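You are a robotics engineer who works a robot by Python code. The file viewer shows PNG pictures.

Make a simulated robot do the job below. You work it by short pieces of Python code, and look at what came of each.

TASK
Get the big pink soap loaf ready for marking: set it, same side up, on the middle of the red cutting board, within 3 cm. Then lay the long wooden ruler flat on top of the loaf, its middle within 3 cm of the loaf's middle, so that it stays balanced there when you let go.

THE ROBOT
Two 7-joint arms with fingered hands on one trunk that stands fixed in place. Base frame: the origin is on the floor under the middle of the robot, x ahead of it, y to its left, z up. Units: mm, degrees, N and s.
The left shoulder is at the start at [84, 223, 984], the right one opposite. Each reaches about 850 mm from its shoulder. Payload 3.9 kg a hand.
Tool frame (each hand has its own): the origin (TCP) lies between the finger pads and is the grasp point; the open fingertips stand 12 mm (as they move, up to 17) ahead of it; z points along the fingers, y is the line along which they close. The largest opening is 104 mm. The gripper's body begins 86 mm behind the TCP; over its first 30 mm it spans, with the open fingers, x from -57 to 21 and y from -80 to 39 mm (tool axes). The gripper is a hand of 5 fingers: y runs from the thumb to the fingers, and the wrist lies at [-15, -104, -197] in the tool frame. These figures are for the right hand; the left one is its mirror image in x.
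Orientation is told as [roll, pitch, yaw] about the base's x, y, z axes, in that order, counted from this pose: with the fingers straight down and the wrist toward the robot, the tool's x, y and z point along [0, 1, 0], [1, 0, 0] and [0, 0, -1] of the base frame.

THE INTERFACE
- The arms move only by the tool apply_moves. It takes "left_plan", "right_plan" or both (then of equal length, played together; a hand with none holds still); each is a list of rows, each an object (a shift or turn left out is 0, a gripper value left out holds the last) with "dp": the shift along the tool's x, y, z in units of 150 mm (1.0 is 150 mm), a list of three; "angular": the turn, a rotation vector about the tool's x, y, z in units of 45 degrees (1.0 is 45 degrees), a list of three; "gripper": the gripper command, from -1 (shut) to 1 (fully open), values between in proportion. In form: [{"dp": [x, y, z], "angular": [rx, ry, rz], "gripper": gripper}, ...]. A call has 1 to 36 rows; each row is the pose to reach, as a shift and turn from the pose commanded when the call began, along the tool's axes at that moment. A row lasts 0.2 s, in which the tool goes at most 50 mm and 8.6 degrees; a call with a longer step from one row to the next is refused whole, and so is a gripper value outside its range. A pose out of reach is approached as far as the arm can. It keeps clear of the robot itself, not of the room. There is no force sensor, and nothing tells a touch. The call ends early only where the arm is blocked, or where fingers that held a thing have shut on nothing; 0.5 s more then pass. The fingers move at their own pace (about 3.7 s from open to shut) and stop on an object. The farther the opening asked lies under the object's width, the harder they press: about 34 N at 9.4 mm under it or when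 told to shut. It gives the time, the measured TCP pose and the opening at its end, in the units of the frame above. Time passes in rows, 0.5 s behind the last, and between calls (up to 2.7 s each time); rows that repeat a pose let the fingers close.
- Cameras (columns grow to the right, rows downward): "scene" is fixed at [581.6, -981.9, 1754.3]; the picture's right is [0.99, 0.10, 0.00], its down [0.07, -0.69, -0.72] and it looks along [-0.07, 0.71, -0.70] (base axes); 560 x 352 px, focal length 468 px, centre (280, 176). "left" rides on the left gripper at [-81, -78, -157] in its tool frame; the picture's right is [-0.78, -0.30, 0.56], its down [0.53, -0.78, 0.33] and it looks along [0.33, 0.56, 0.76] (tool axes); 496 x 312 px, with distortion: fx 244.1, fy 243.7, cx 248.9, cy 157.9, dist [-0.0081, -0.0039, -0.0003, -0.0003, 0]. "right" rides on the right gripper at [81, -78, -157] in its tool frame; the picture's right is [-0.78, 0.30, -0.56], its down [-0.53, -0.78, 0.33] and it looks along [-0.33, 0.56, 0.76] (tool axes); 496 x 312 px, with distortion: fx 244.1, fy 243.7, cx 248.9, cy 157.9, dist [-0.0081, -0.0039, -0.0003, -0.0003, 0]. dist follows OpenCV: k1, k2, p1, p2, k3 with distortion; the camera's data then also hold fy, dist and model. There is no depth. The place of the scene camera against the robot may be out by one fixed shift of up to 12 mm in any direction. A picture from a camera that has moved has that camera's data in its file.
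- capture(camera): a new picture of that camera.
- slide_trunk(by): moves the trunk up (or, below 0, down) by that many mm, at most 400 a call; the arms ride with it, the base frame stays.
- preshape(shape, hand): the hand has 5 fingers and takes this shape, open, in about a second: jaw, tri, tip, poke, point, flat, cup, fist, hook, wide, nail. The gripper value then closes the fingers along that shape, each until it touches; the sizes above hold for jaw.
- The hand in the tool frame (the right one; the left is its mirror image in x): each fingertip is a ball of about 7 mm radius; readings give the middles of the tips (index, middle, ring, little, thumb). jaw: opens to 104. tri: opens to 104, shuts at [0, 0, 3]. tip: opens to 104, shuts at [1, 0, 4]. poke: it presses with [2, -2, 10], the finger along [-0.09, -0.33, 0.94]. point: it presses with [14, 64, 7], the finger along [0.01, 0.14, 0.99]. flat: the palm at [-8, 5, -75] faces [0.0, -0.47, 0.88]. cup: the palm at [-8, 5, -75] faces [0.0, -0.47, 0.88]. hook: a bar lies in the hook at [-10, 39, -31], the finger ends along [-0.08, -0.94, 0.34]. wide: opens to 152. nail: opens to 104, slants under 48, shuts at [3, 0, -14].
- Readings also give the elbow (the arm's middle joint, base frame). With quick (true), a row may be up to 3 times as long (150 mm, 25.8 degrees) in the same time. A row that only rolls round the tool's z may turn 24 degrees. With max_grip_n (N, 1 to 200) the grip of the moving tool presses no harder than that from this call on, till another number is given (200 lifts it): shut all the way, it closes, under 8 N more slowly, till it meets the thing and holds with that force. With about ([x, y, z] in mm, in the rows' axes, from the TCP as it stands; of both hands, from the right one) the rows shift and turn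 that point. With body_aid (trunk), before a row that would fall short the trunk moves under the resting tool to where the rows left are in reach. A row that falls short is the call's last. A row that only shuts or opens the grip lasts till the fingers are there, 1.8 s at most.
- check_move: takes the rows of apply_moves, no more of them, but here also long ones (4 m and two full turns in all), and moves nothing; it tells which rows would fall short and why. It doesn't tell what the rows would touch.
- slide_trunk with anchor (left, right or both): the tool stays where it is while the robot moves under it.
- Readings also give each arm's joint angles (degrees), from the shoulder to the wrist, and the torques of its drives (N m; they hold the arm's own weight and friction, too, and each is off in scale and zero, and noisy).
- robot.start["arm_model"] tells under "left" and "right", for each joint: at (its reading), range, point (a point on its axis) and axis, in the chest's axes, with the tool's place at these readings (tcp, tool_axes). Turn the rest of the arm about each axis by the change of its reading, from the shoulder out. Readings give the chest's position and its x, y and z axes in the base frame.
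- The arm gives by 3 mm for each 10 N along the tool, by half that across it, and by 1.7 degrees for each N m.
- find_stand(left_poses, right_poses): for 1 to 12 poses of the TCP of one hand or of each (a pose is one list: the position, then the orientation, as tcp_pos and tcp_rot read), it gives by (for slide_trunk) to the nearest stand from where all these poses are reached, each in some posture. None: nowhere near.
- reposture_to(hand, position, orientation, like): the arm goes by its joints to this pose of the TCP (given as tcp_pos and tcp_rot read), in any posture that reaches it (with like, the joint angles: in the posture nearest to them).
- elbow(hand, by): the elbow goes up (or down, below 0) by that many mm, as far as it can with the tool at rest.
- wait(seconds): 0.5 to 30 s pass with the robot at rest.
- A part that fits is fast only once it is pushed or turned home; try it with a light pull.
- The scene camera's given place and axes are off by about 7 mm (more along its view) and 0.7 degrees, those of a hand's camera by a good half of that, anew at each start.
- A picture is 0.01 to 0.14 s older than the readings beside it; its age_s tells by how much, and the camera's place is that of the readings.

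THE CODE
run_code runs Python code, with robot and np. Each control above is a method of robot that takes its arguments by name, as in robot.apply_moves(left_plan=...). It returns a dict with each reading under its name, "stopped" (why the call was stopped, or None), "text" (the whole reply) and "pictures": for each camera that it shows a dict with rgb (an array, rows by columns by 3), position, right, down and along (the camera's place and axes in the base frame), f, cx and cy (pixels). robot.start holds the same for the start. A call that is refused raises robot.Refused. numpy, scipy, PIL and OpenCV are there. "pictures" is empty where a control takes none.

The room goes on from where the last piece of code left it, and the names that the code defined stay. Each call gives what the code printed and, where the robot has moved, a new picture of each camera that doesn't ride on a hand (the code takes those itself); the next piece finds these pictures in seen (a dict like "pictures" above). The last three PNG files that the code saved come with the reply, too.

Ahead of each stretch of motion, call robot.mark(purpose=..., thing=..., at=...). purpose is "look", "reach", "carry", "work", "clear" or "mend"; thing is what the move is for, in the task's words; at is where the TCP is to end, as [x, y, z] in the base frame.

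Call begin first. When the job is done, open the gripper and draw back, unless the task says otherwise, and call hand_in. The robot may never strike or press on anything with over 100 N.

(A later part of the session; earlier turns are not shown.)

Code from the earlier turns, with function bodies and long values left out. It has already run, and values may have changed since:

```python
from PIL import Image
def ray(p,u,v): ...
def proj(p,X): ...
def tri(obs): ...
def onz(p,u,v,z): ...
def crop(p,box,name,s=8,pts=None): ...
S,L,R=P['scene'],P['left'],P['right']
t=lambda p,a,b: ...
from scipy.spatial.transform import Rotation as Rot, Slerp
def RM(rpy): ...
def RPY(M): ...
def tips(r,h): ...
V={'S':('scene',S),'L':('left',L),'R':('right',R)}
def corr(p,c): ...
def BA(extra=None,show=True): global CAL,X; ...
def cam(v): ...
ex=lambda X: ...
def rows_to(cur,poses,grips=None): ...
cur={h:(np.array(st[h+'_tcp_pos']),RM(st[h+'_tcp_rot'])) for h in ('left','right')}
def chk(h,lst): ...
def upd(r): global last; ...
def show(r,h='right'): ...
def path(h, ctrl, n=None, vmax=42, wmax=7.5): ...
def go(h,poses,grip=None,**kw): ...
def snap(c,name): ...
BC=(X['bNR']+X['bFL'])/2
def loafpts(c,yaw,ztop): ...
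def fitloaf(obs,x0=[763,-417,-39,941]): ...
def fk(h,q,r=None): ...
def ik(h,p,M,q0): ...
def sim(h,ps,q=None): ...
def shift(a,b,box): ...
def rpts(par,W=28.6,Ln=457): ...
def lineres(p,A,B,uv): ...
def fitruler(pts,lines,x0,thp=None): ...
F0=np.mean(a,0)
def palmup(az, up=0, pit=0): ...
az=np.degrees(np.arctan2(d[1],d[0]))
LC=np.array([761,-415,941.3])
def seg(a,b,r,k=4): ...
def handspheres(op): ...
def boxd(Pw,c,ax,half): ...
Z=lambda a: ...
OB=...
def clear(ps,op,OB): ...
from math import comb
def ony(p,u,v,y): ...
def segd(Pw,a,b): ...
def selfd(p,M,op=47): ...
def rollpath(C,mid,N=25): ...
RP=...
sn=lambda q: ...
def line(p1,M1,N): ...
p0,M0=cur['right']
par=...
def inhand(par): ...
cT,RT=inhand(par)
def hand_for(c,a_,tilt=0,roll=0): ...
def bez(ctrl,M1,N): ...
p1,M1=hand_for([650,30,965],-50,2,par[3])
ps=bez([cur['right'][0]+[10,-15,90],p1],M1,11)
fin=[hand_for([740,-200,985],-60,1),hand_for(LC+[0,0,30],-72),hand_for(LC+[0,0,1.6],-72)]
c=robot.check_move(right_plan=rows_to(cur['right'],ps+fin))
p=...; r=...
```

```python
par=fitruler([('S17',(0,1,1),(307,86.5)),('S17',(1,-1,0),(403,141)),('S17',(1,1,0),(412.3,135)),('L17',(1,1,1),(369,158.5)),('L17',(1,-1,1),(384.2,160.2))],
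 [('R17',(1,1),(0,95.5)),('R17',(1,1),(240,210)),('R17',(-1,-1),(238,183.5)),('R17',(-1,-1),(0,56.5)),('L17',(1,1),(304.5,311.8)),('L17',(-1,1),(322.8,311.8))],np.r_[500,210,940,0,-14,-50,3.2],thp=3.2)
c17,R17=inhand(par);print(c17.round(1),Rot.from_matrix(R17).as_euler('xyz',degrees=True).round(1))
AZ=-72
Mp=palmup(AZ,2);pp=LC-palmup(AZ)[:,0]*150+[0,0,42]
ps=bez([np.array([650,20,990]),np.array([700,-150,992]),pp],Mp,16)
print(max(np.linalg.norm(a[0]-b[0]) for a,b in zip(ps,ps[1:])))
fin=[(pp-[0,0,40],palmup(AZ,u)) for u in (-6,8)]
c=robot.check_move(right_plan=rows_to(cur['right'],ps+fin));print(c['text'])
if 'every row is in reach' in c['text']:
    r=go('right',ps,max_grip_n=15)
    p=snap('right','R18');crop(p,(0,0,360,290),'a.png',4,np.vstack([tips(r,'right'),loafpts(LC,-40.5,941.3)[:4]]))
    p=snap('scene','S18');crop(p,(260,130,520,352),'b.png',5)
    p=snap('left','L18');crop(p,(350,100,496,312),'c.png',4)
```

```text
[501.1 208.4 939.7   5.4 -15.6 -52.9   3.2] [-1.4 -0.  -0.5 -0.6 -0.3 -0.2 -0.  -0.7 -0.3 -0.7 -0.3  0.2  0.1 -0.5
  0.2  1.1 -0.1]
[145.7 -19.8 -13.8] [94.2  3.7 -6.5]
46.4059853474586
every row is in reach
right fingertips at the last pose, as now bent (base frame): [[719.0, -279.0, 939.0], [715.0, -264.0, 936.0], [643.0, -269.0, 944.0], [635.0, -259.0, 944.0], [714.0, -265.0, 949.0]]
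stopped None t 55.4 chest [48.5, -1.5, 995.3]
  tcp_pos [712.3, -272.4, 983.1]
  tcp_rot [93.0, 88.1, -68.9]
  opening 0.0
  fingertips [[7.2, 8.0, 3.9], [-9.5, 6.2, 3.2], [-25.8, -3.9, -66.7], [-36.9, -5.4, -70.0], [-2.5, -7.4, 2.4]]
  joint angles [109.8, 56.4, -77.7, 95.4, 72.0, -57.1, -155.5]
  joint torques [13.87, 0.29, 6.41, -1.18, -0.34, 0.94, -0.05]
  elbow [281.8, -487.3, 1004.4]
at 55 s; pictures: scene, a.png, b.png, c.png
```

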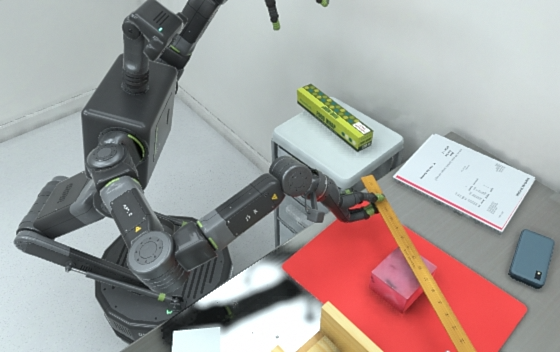

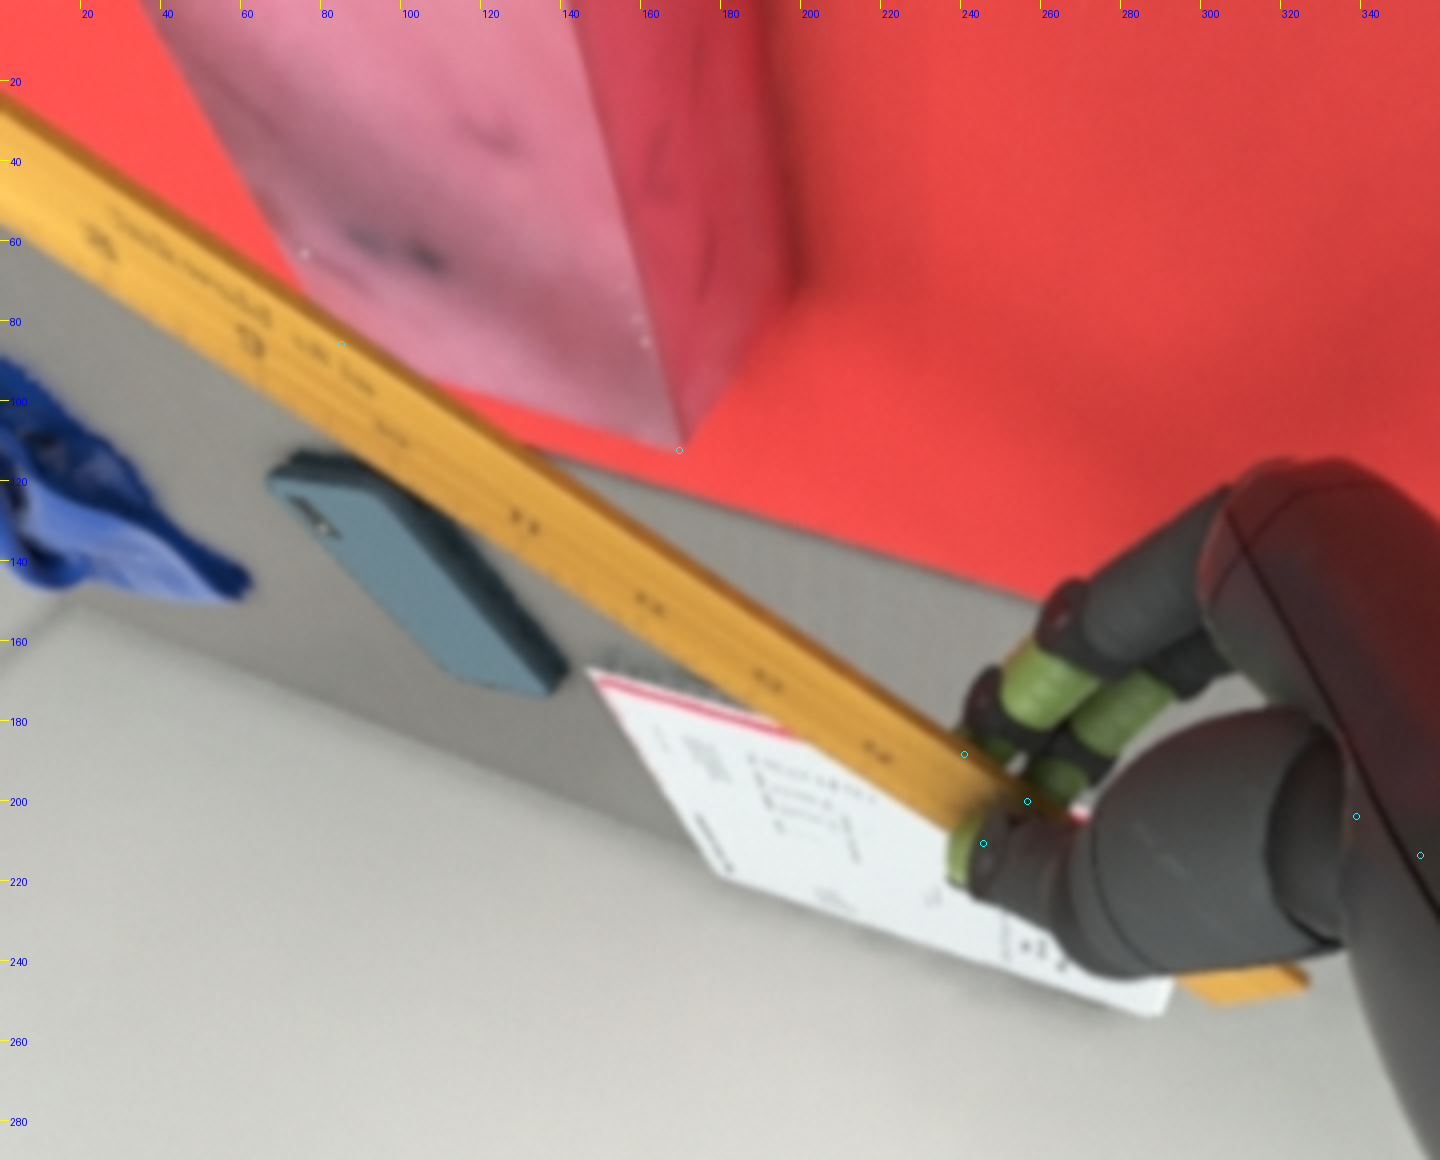

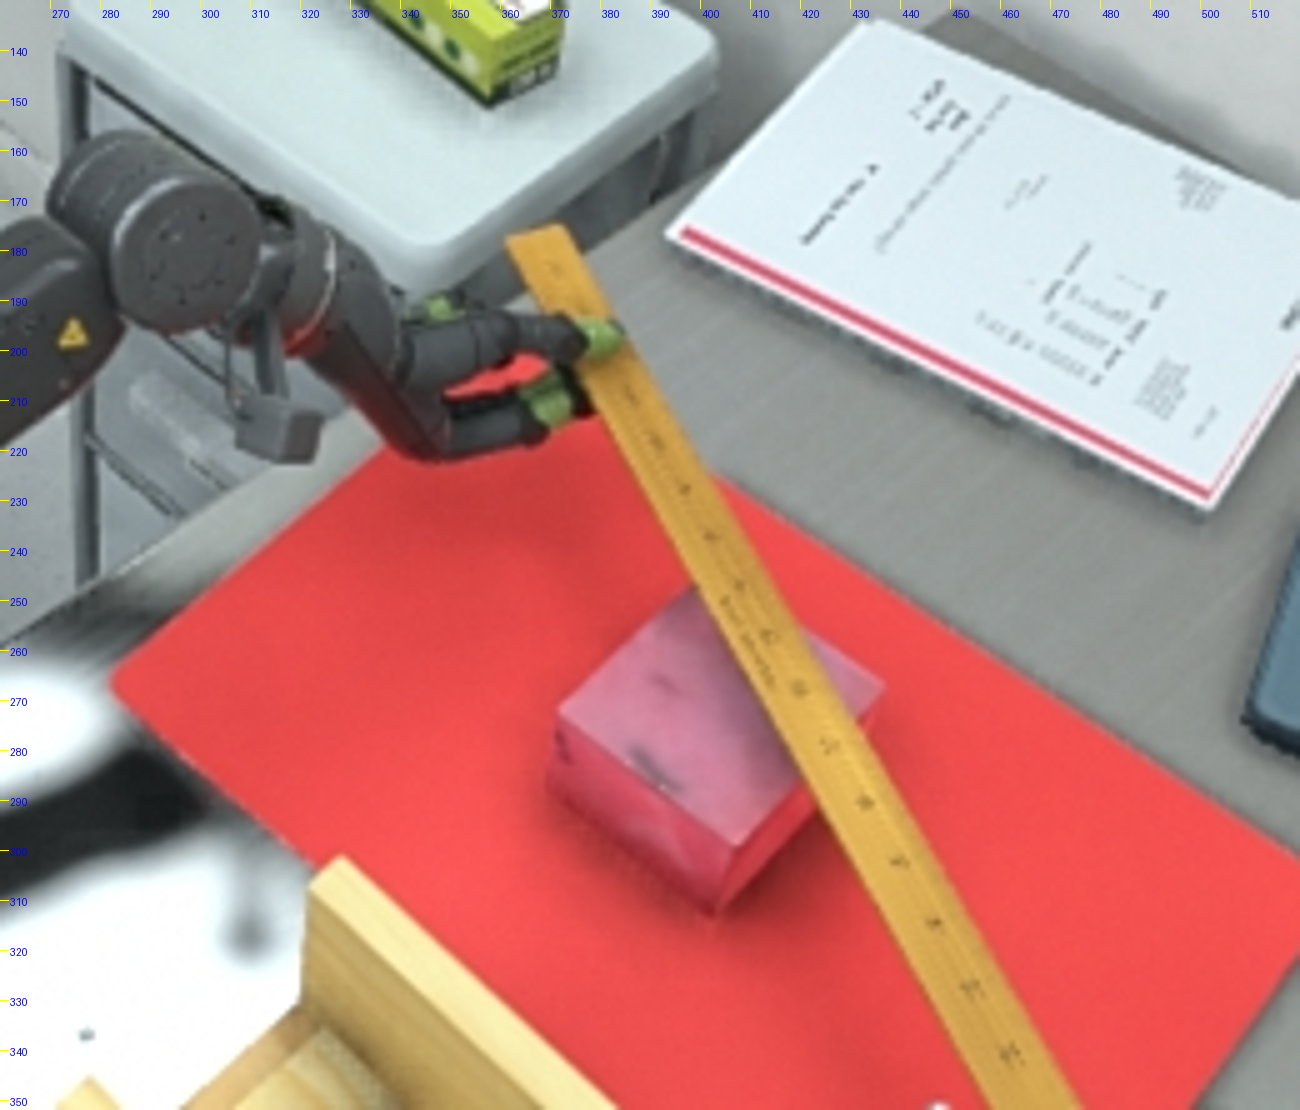

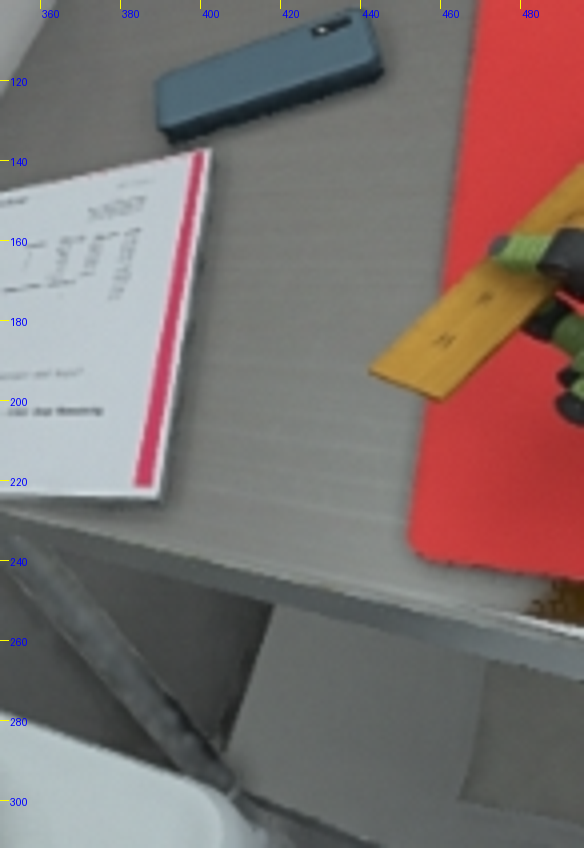

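```python
xl=fitloaf([('S7',2,(371.3,272)),('S7',3,(407,299.3)),('S7',0,(437.5,267.3)),('S7',1,(402.3,242.3)),('R18',1,(170.3,113))])
LC=np.array([xl[0],xl[1],xl[3]]);print('loaf off board middle',(LC-BC).round(1))
par=fitruler([('R18',(0,1,1),(303.5,251)),('R18',(0,-1,1),(327,247)),('S18',(0,-1,1),(360.6,177.4)),('S18',(0,1,1),(372.2,174.4)),('L18',(0,1,1),(442,193)),('L18',(0,-1,1),(460,199.5)),('R18',(.5,.3,1),(62.5,85.5)),('S18',(.5,.3,1),(414,257.2))],
 [('R18',(1,1),(0,56)),('R18',(1,1),(236,206.5)),('R18',(-1,-1),(239,182)),('R18',(-1,-1),(0,22)),('S18',(1,1),(476.7,351.6)),('S18',(-1,-1),(457.7,351.6)),('L18',(1,1),(495.8,141))],np.r_[690,-200,982,0,0,-72,3.2],thp=3.2)
cT,RT=inhand(par);print(cT.round(1),Rot.from_matrix(RT).as_euler('xyz',degrees=True).round(1),rpts(par)(.5,0,0).round(1))
p1,M1=hand_for(LC+[0,0,1.6],par[5],0,max(0,par[3]-1));print(p1,RPY(M1))
H=handspheres(25);print('lowest hand point',((p1+H[:,:3]@M1.T)[:,2]-H[:,3]).min())
ps=bez([p1+[0,0,20],p1],M1,9)
c=robot.check_move(right_plan=rows_to(cur['right'],ps+[(p1-M1[:,2]*50,M1),(p1-M1[:,2]*110+[0,20,60],M1)]));print(c['text'])
```

```text
[ 760.5 -415.   -40.   942. ] [ 0.4 -0.2 -0.1 -0.5 -0.3 -0.3  0.1  0.5 -0.1 -0.2]
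loaf off board middle [ 0.1  2.  59.6]
[ 685.7 -200.6  986.     2.5    2.2  -67.6    3.2] [ 0.6 -0.3  0.7 -0.5  0.4  0.4  0.4  0.4 -0.6 -0.6 -0.6 -0.1 -0.7  0.5
  0.9  0.  -1.1  0.3  0.6 -0.6 -0.1  0.1  0.7  0. ]
[151.   10.7  13.9] [92.2 -4.3  4.1] [ 772.5 -411.8  977.4]
[ 700.23963643 -275.44420653  943.62309176] [ 79.84421671  85.8131655  -82.02116882]
lowest hand point 890.6726193797257
every row is in reach
right fingertips at the last pose, as now bent (base frame): [[603.0, -296.0, 999.0], [597.0, -280.0, 999.0], [526.0, -286.0, 1009.0], [519.0, -276.0, 1009.0], [599.0, -285.0, 1013.0]]
at 55 s; pictures: scene
```

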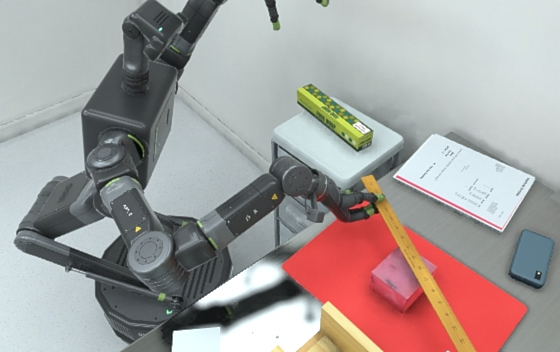

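```python
robot.mark(purpose='carry',thing='long wooden ruler',at=p1.tolist())
r=go('right',ps)
gT=rpts(np.r_[LC+[0,0,1.6]-Z(par[5])[:,0]*228.5,0,0,par[5],3.2]);TP=np.array([gT(s,w,1) for s in (0,.25,.4,.5,.6,.75,.9) for w in (-1,1)])
p=snap('right','R19');crop(p,(0,0,360,290),'a.png',4,np.vstack([TP,loafpts(LC,-40,942)[:4]]))
p=snap('scene','S19');crop(p,(260,130,520,352),'b.png',5,TP)
p=snap('left','L19');crop(p,(400,130,496,260),'c.png',6,TP)
```

```text
stopped None t 57.6 chest [48.2, -1.5, 995.6]
  tcp_pos [701.5, -275.5, 945.0]
  tcp_rot [78.9, 85.8, -83.1]
  opening 0.0
  fingertips [[8.3, 7.0, 2.7], [-9.5, 6.2, 3.2], [-25.8, -3.9, -66.7], [-36.9, -5.4, -70.0], [-1.2, -6.9, 3.2]]
  joint angles [107.2, 58.9, -80.8, 99.8, 67.3, -54.3, -152.7]
  joint torques [12.88, 0.67, 6.36, -0.55, -0.31, 0.93, 0.03]
  elbow [269.5, -494.5, 993.4]
at 58 s; pictures: scene, a.png, b.png, c.png
```

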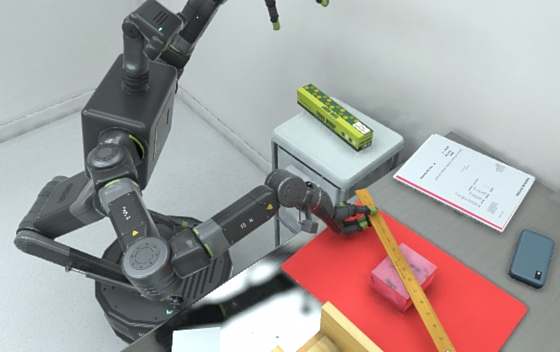

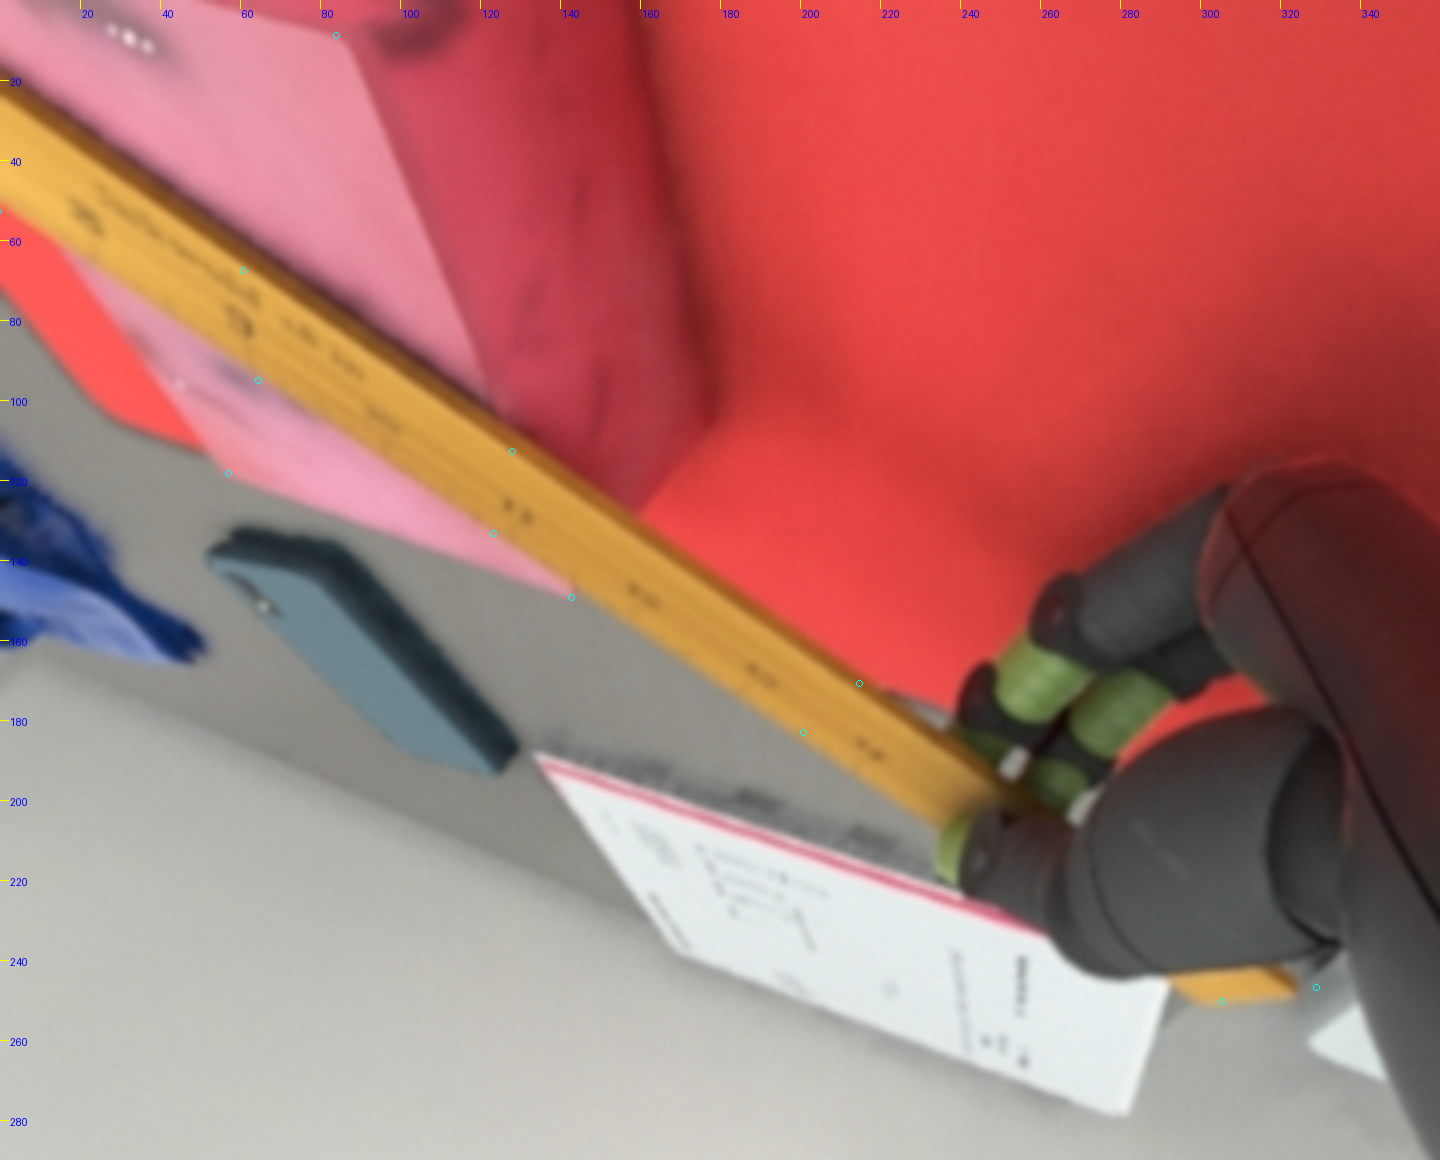

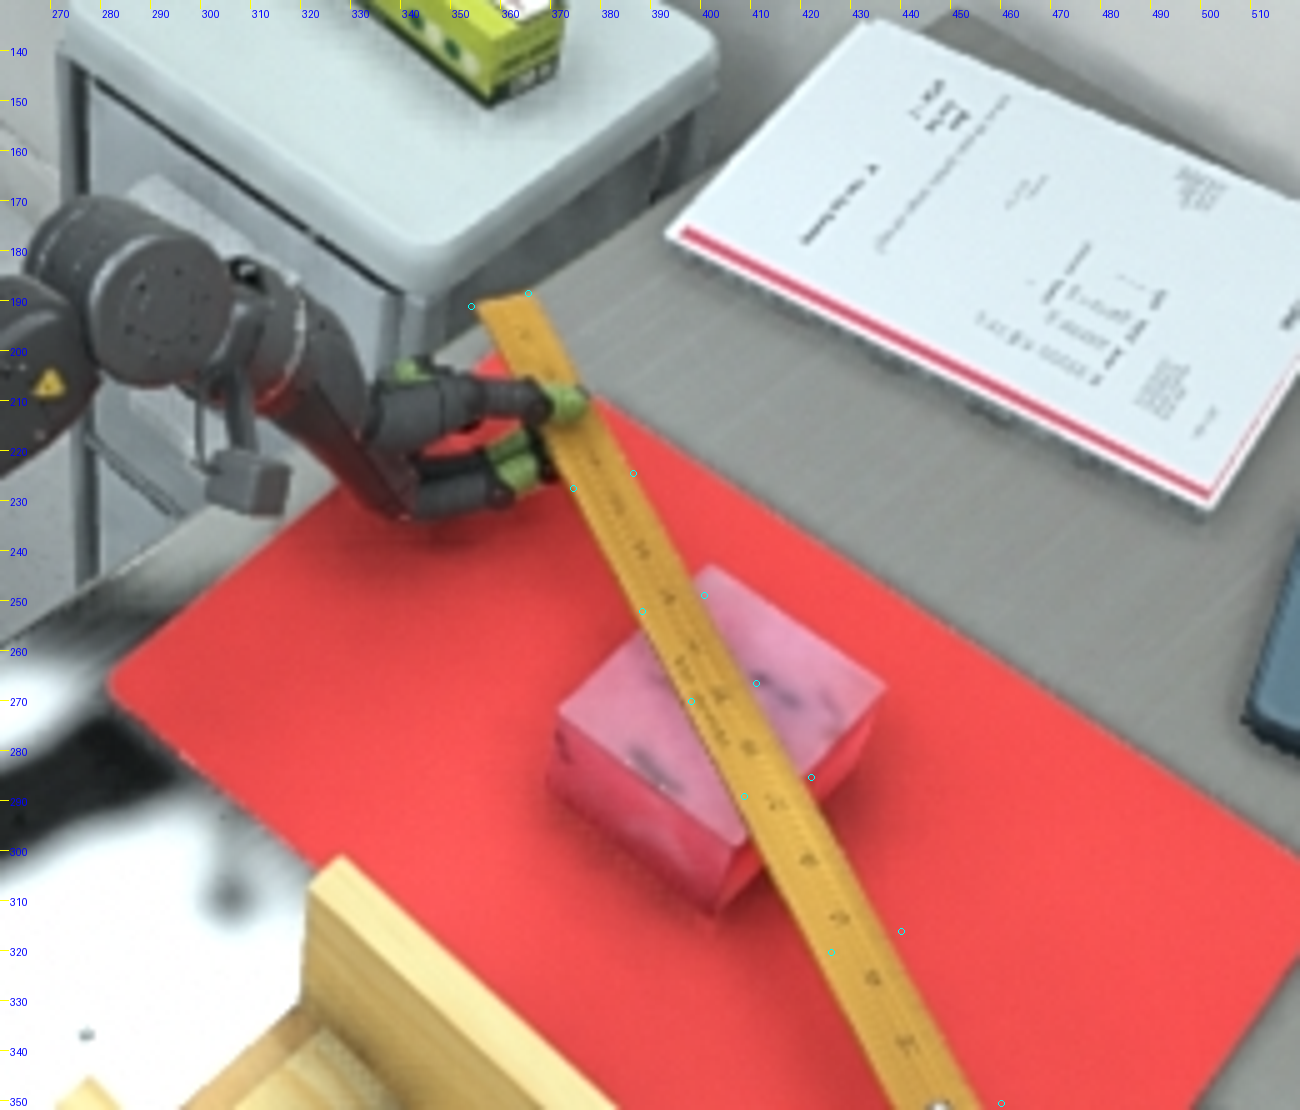

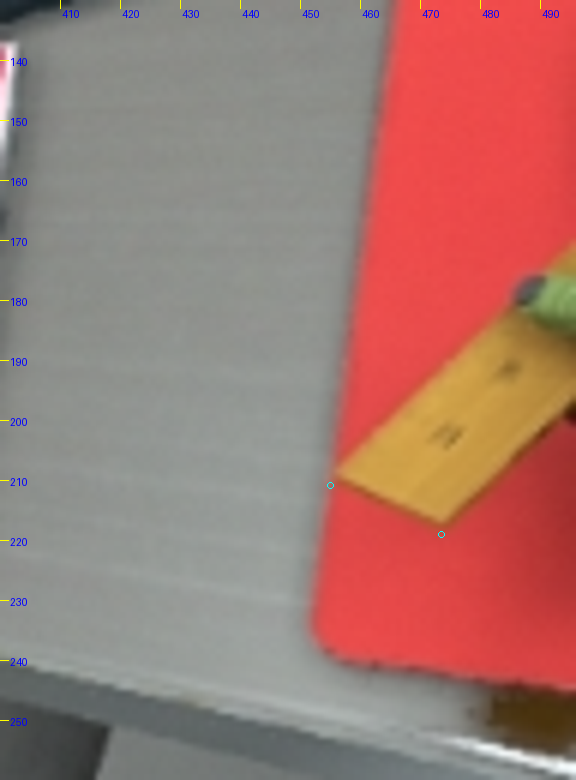

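```python
p0,M0=cur['right'];bk=-M0[:,2]*[1,1,0];bk/=np.linalg.norm(bk)
pe=p0+bk*125+[0,15,65]
robot.mark(purpose='clear',thing='long wooden ruler',at=pe.tolist())
r=go('right',[(p0,M0)],grip=-0.6)
p=snap('right','R20');crop(p,(0,0,360,290),'a.png',4,np.vstack([TP,tips(r,'right')]))
p=snap('scene','S20');crop(p,(260,130,520,352),'b.png',5,TP)
```

```text
stopped None t 59.3 chest [48.2, -1.5, 995.6]
  tcp_pos [702.0, -275.1, 943.8]
  tcp_rot [78.6, 85.9, -83.4]
  opening 22.4
  fingertips [[9.0, 17.1, 4.2], [-9.3, 15.8, 2.6], [-25.5, -6.8, -56.3], [-36.8, -7.7, -62.4], [1.0, -18.8, 2.4]]
  joint angles [107.1, 59.0, -80.8, 99.9, 67.2, -54.2, -152.7]
  joint torques [13.36, 0.29, 6.27, -0.99, -0.38, 0.86, 0.05]
  elbow [270.3, -493.1, 992.6]
at 59 s; pictures: scene, a.png, b.png
```

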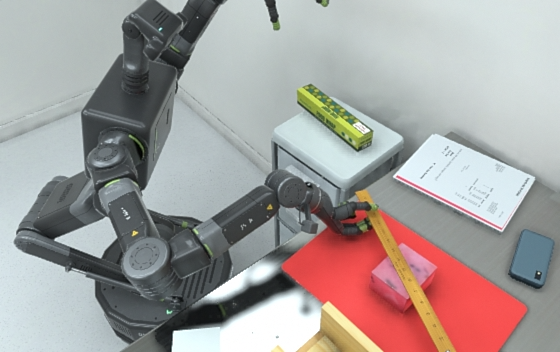

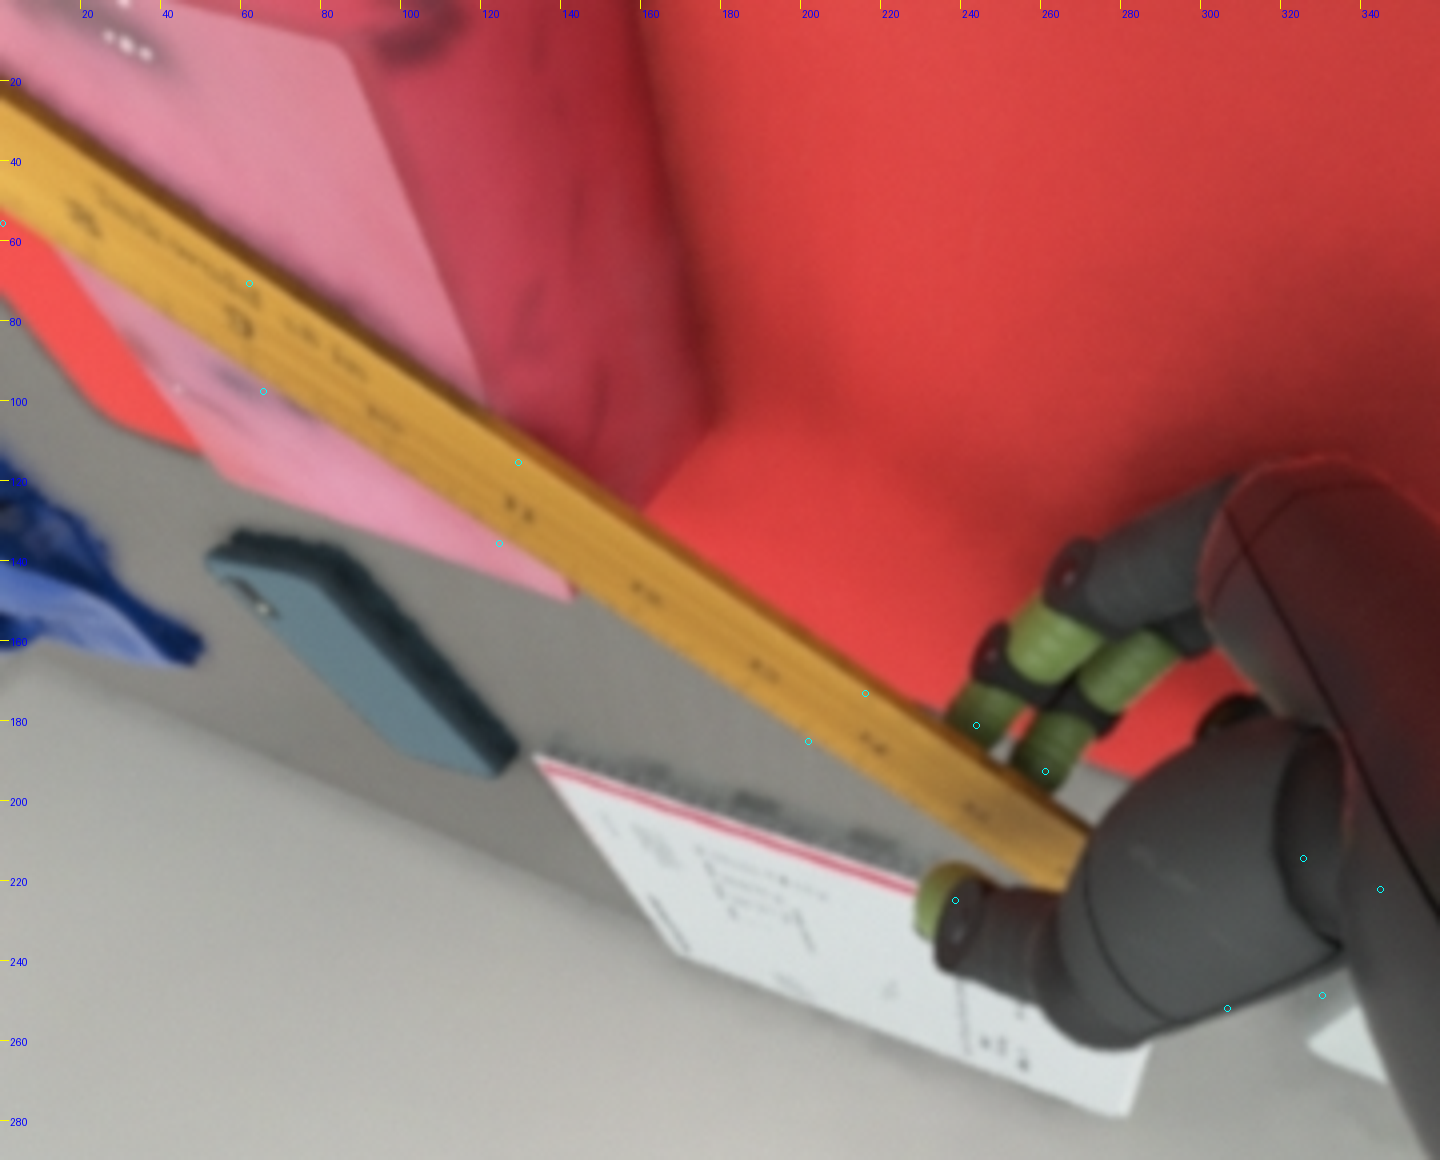

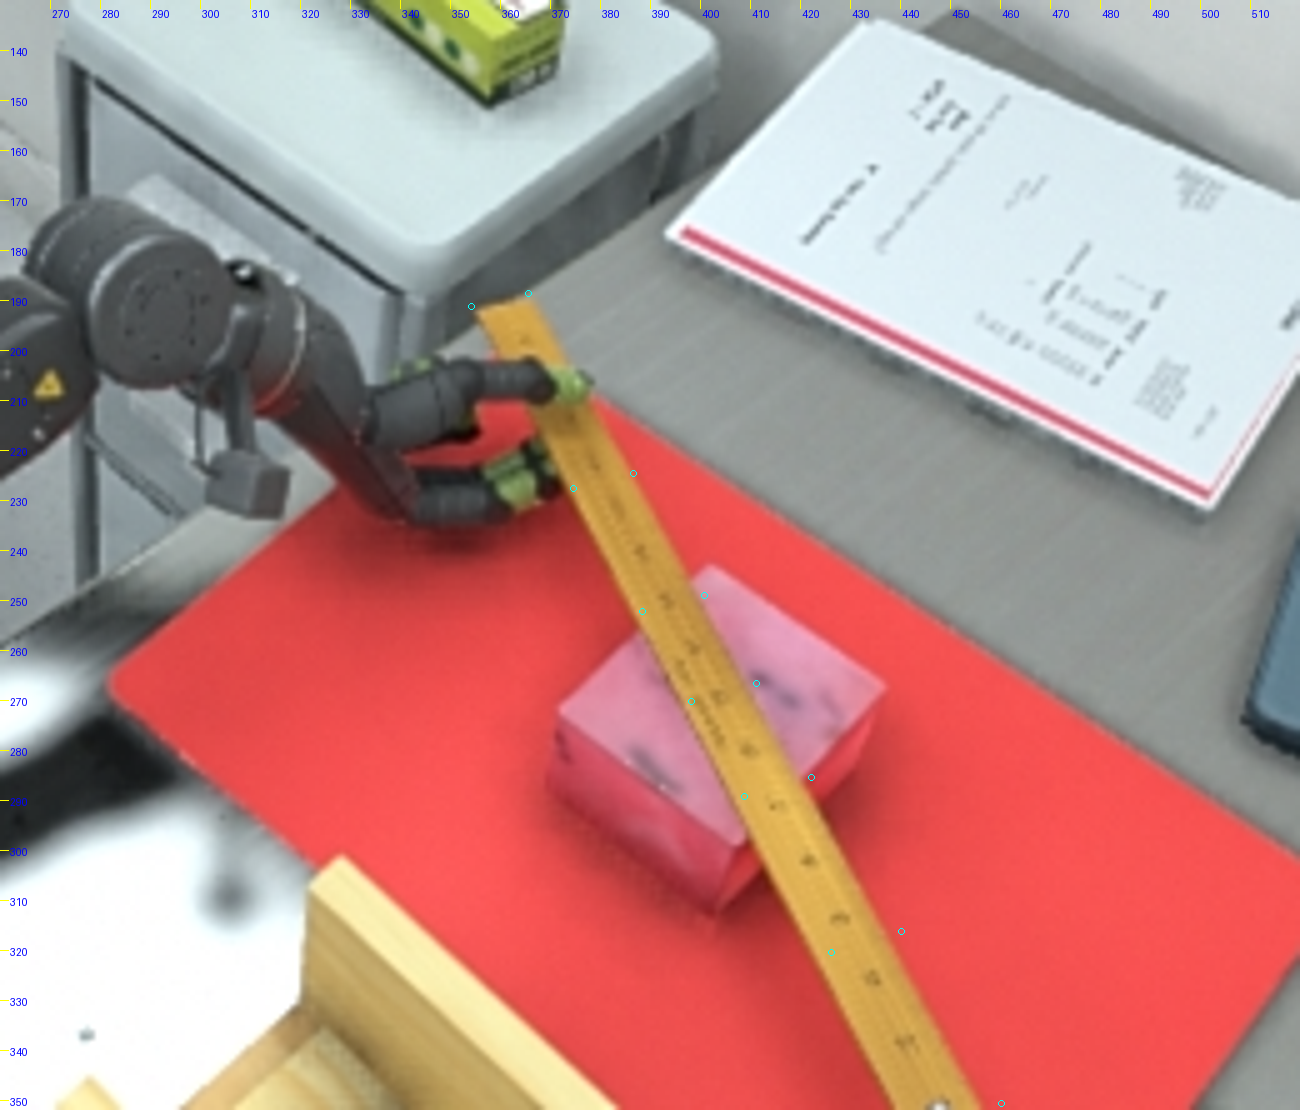

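```python
p0,M0=cur['right']
ps=[(p0+bk*b_+[0,h_*.25,h_],M0) for b_,h_ in ((3,0),(10,0),(21,0),(35,1),(51,5),(68,14),(84,26),(98,39),(110,51),(119,60),(124,64),(125,65))]
c=robot.check_move(right_plan=rows_to(cur['right'],ps));print(c['text'])
if 'every row is in reach' in c['text']:
    r=go('right',ps,grip=[None]*6+[0.4]*6)
    p=snap('right','R21');crop(p,(0,0,496,312),'a.png',3)
    p=snap('scene','S21');crop(p,(330,170,480,352),'b.png',6,np.array([LC+[0,0,3]]))
    Image.fromarray(np.vstack([S['rgb'],p['rgb']])).resize((1120,1408),Image.BICUBIC).save('c.png')
    print('ruler moved px',shift('S20','S21',(405,290,460,345)))
    zt=LC[2]+3.2
    e0=(onz(p,355,192,zt)+onz(p,366.4,189,zt))/2;e1=(onz(p,438.5,351.6,zt)+onz(p,456.5,351.6,zt))/2
    mid_=e0+(e1-e0)/np.linalg.norm(e1-e0)*228.5;print('ruler middle - loaf middle',(mid_-LC).round(1),'loaf - board',(LC-BC).round(1))
    print('box',shift('S','S21',(303,82,330,108)))
```

```text
every row is in reach
right fingertips at the last pose, as now bent (base frame): [[589.0, -306.0, 993.0], [583.0, -290.0, 992.0], [521.0, -291.0, 1015.0], [511.0, -282.0, 1015.0], [585.0, -295.0, 1028.0]]
stopped None t 62.0 chest [46.3, -1.3, 994.5]
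  tcp_pos [582.3, -297.1, 1009.7]
  tcp_rot [78.3, 85.9, -83.6]
  opening 71.2
  fingertips [[8.7, 43.0, 3.9], [-8.7, 44.4, 4.0], [-24.8, -6.7, -54.9], [-36.6, -8.1, -61.7], [0.2, -43.5, 2.6]]
  joint angles [113.7, 74.5, -72.9, 120.3, 76.6, -66.5, -150.3]
  joint torques [9.47, -1.42, 5.44, -2.05, -0.4, 0.75, 0.01]
  elbow [190.9, -534.7, 1003.8]
ruler moved px [0. 0.]
ruler middle - loaf middle [-3.1 -3.3  3.2] loaf - board [ 0.1  2.  59.6]
box [ 0.84 -0.47]
at 62 s; pictures: scene, a.png, b.png, c.png
```

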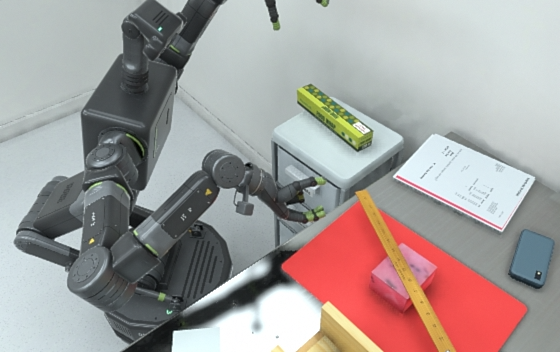

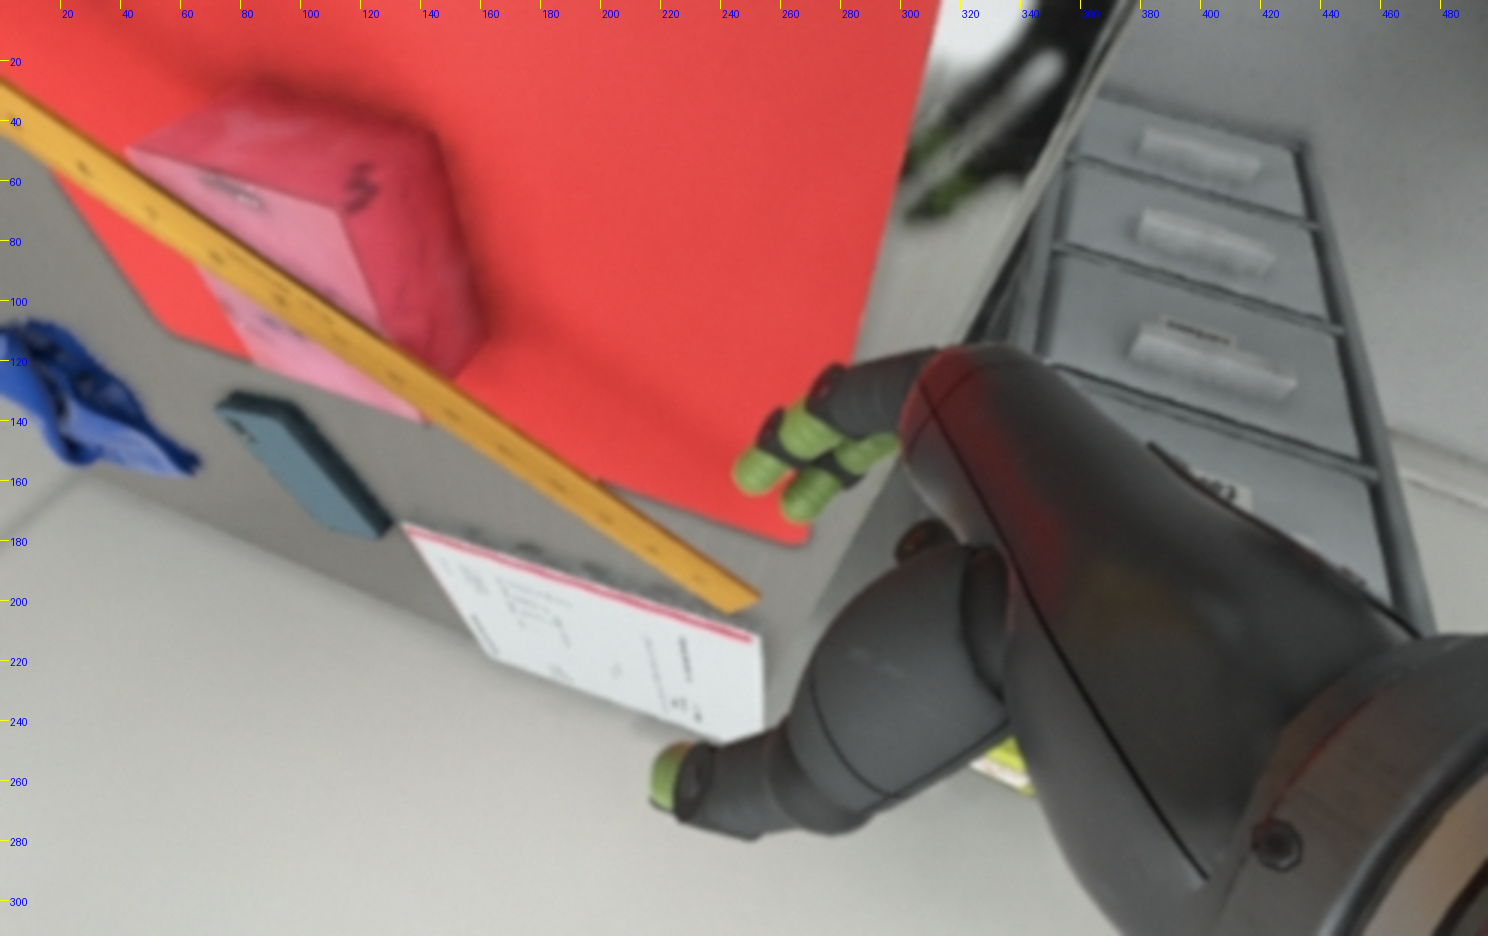

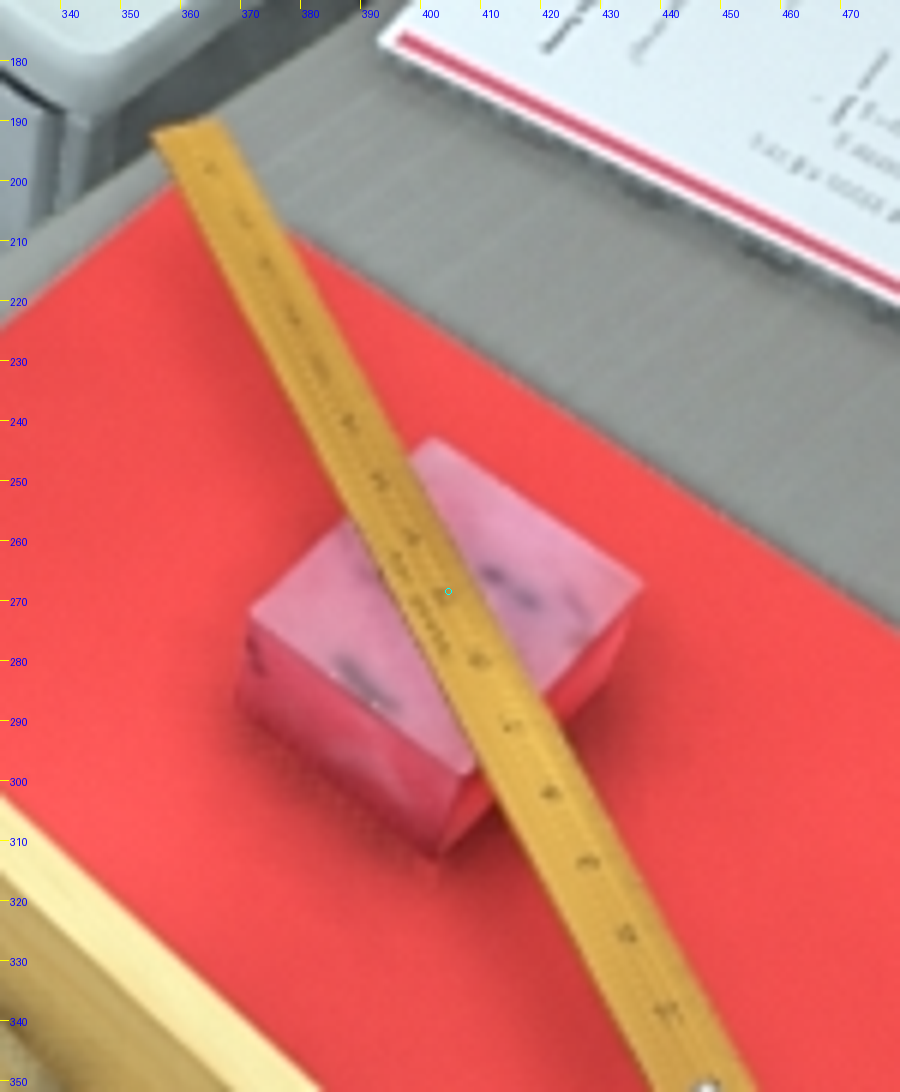

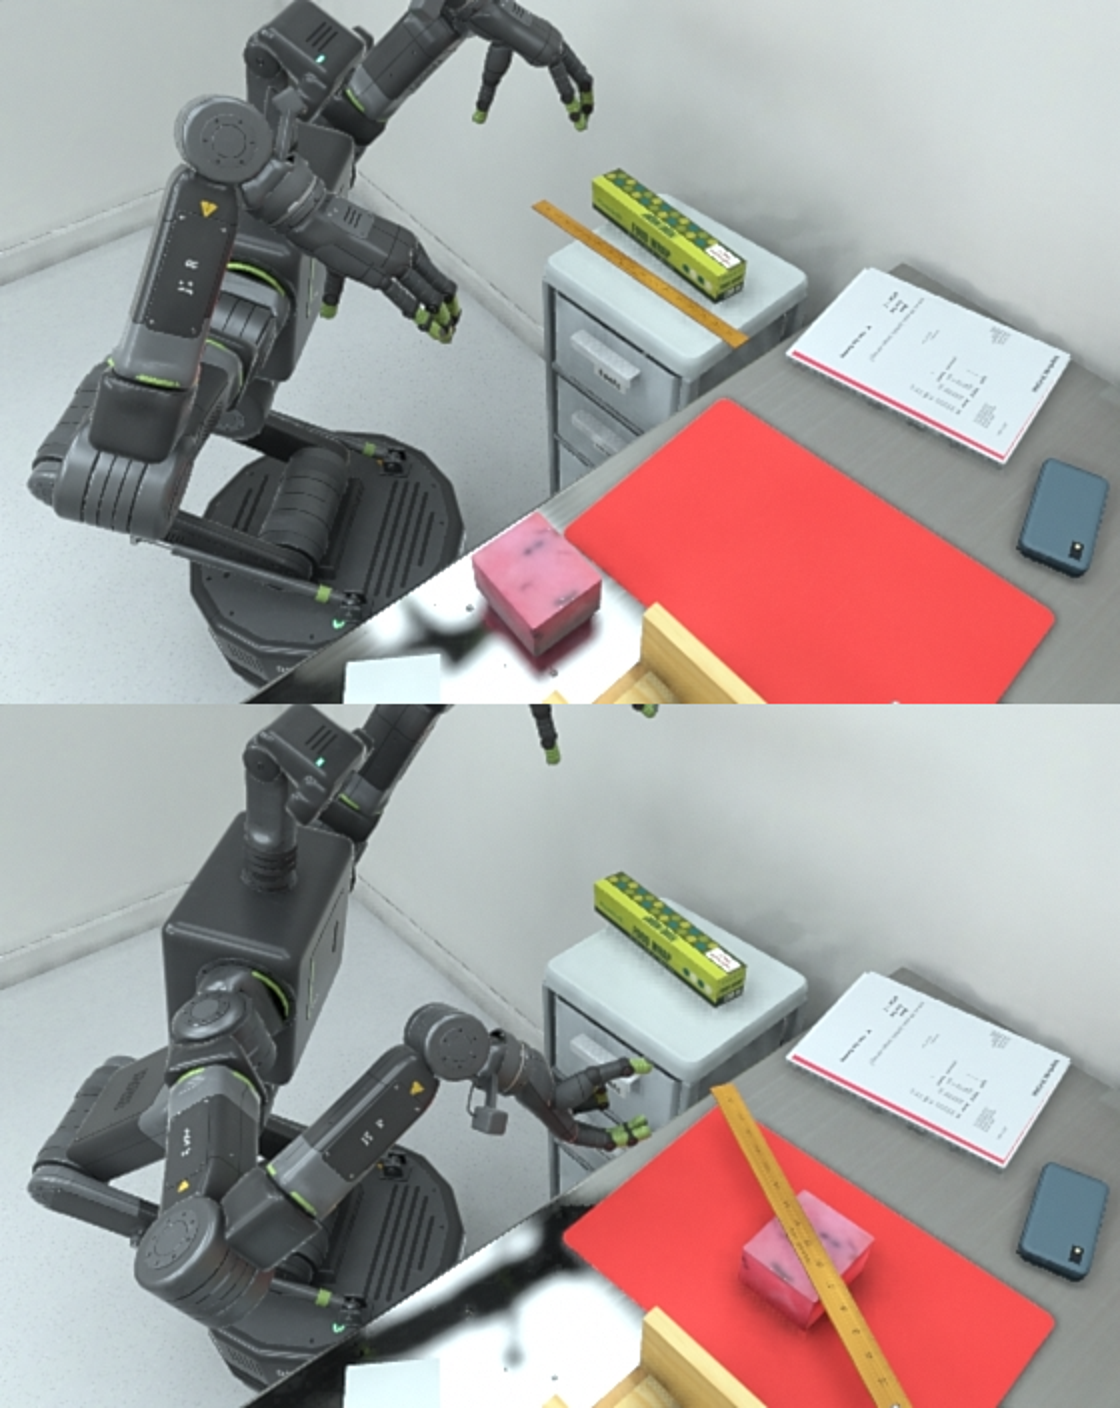

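Request:
hand_in()

```text
Handed in.
```

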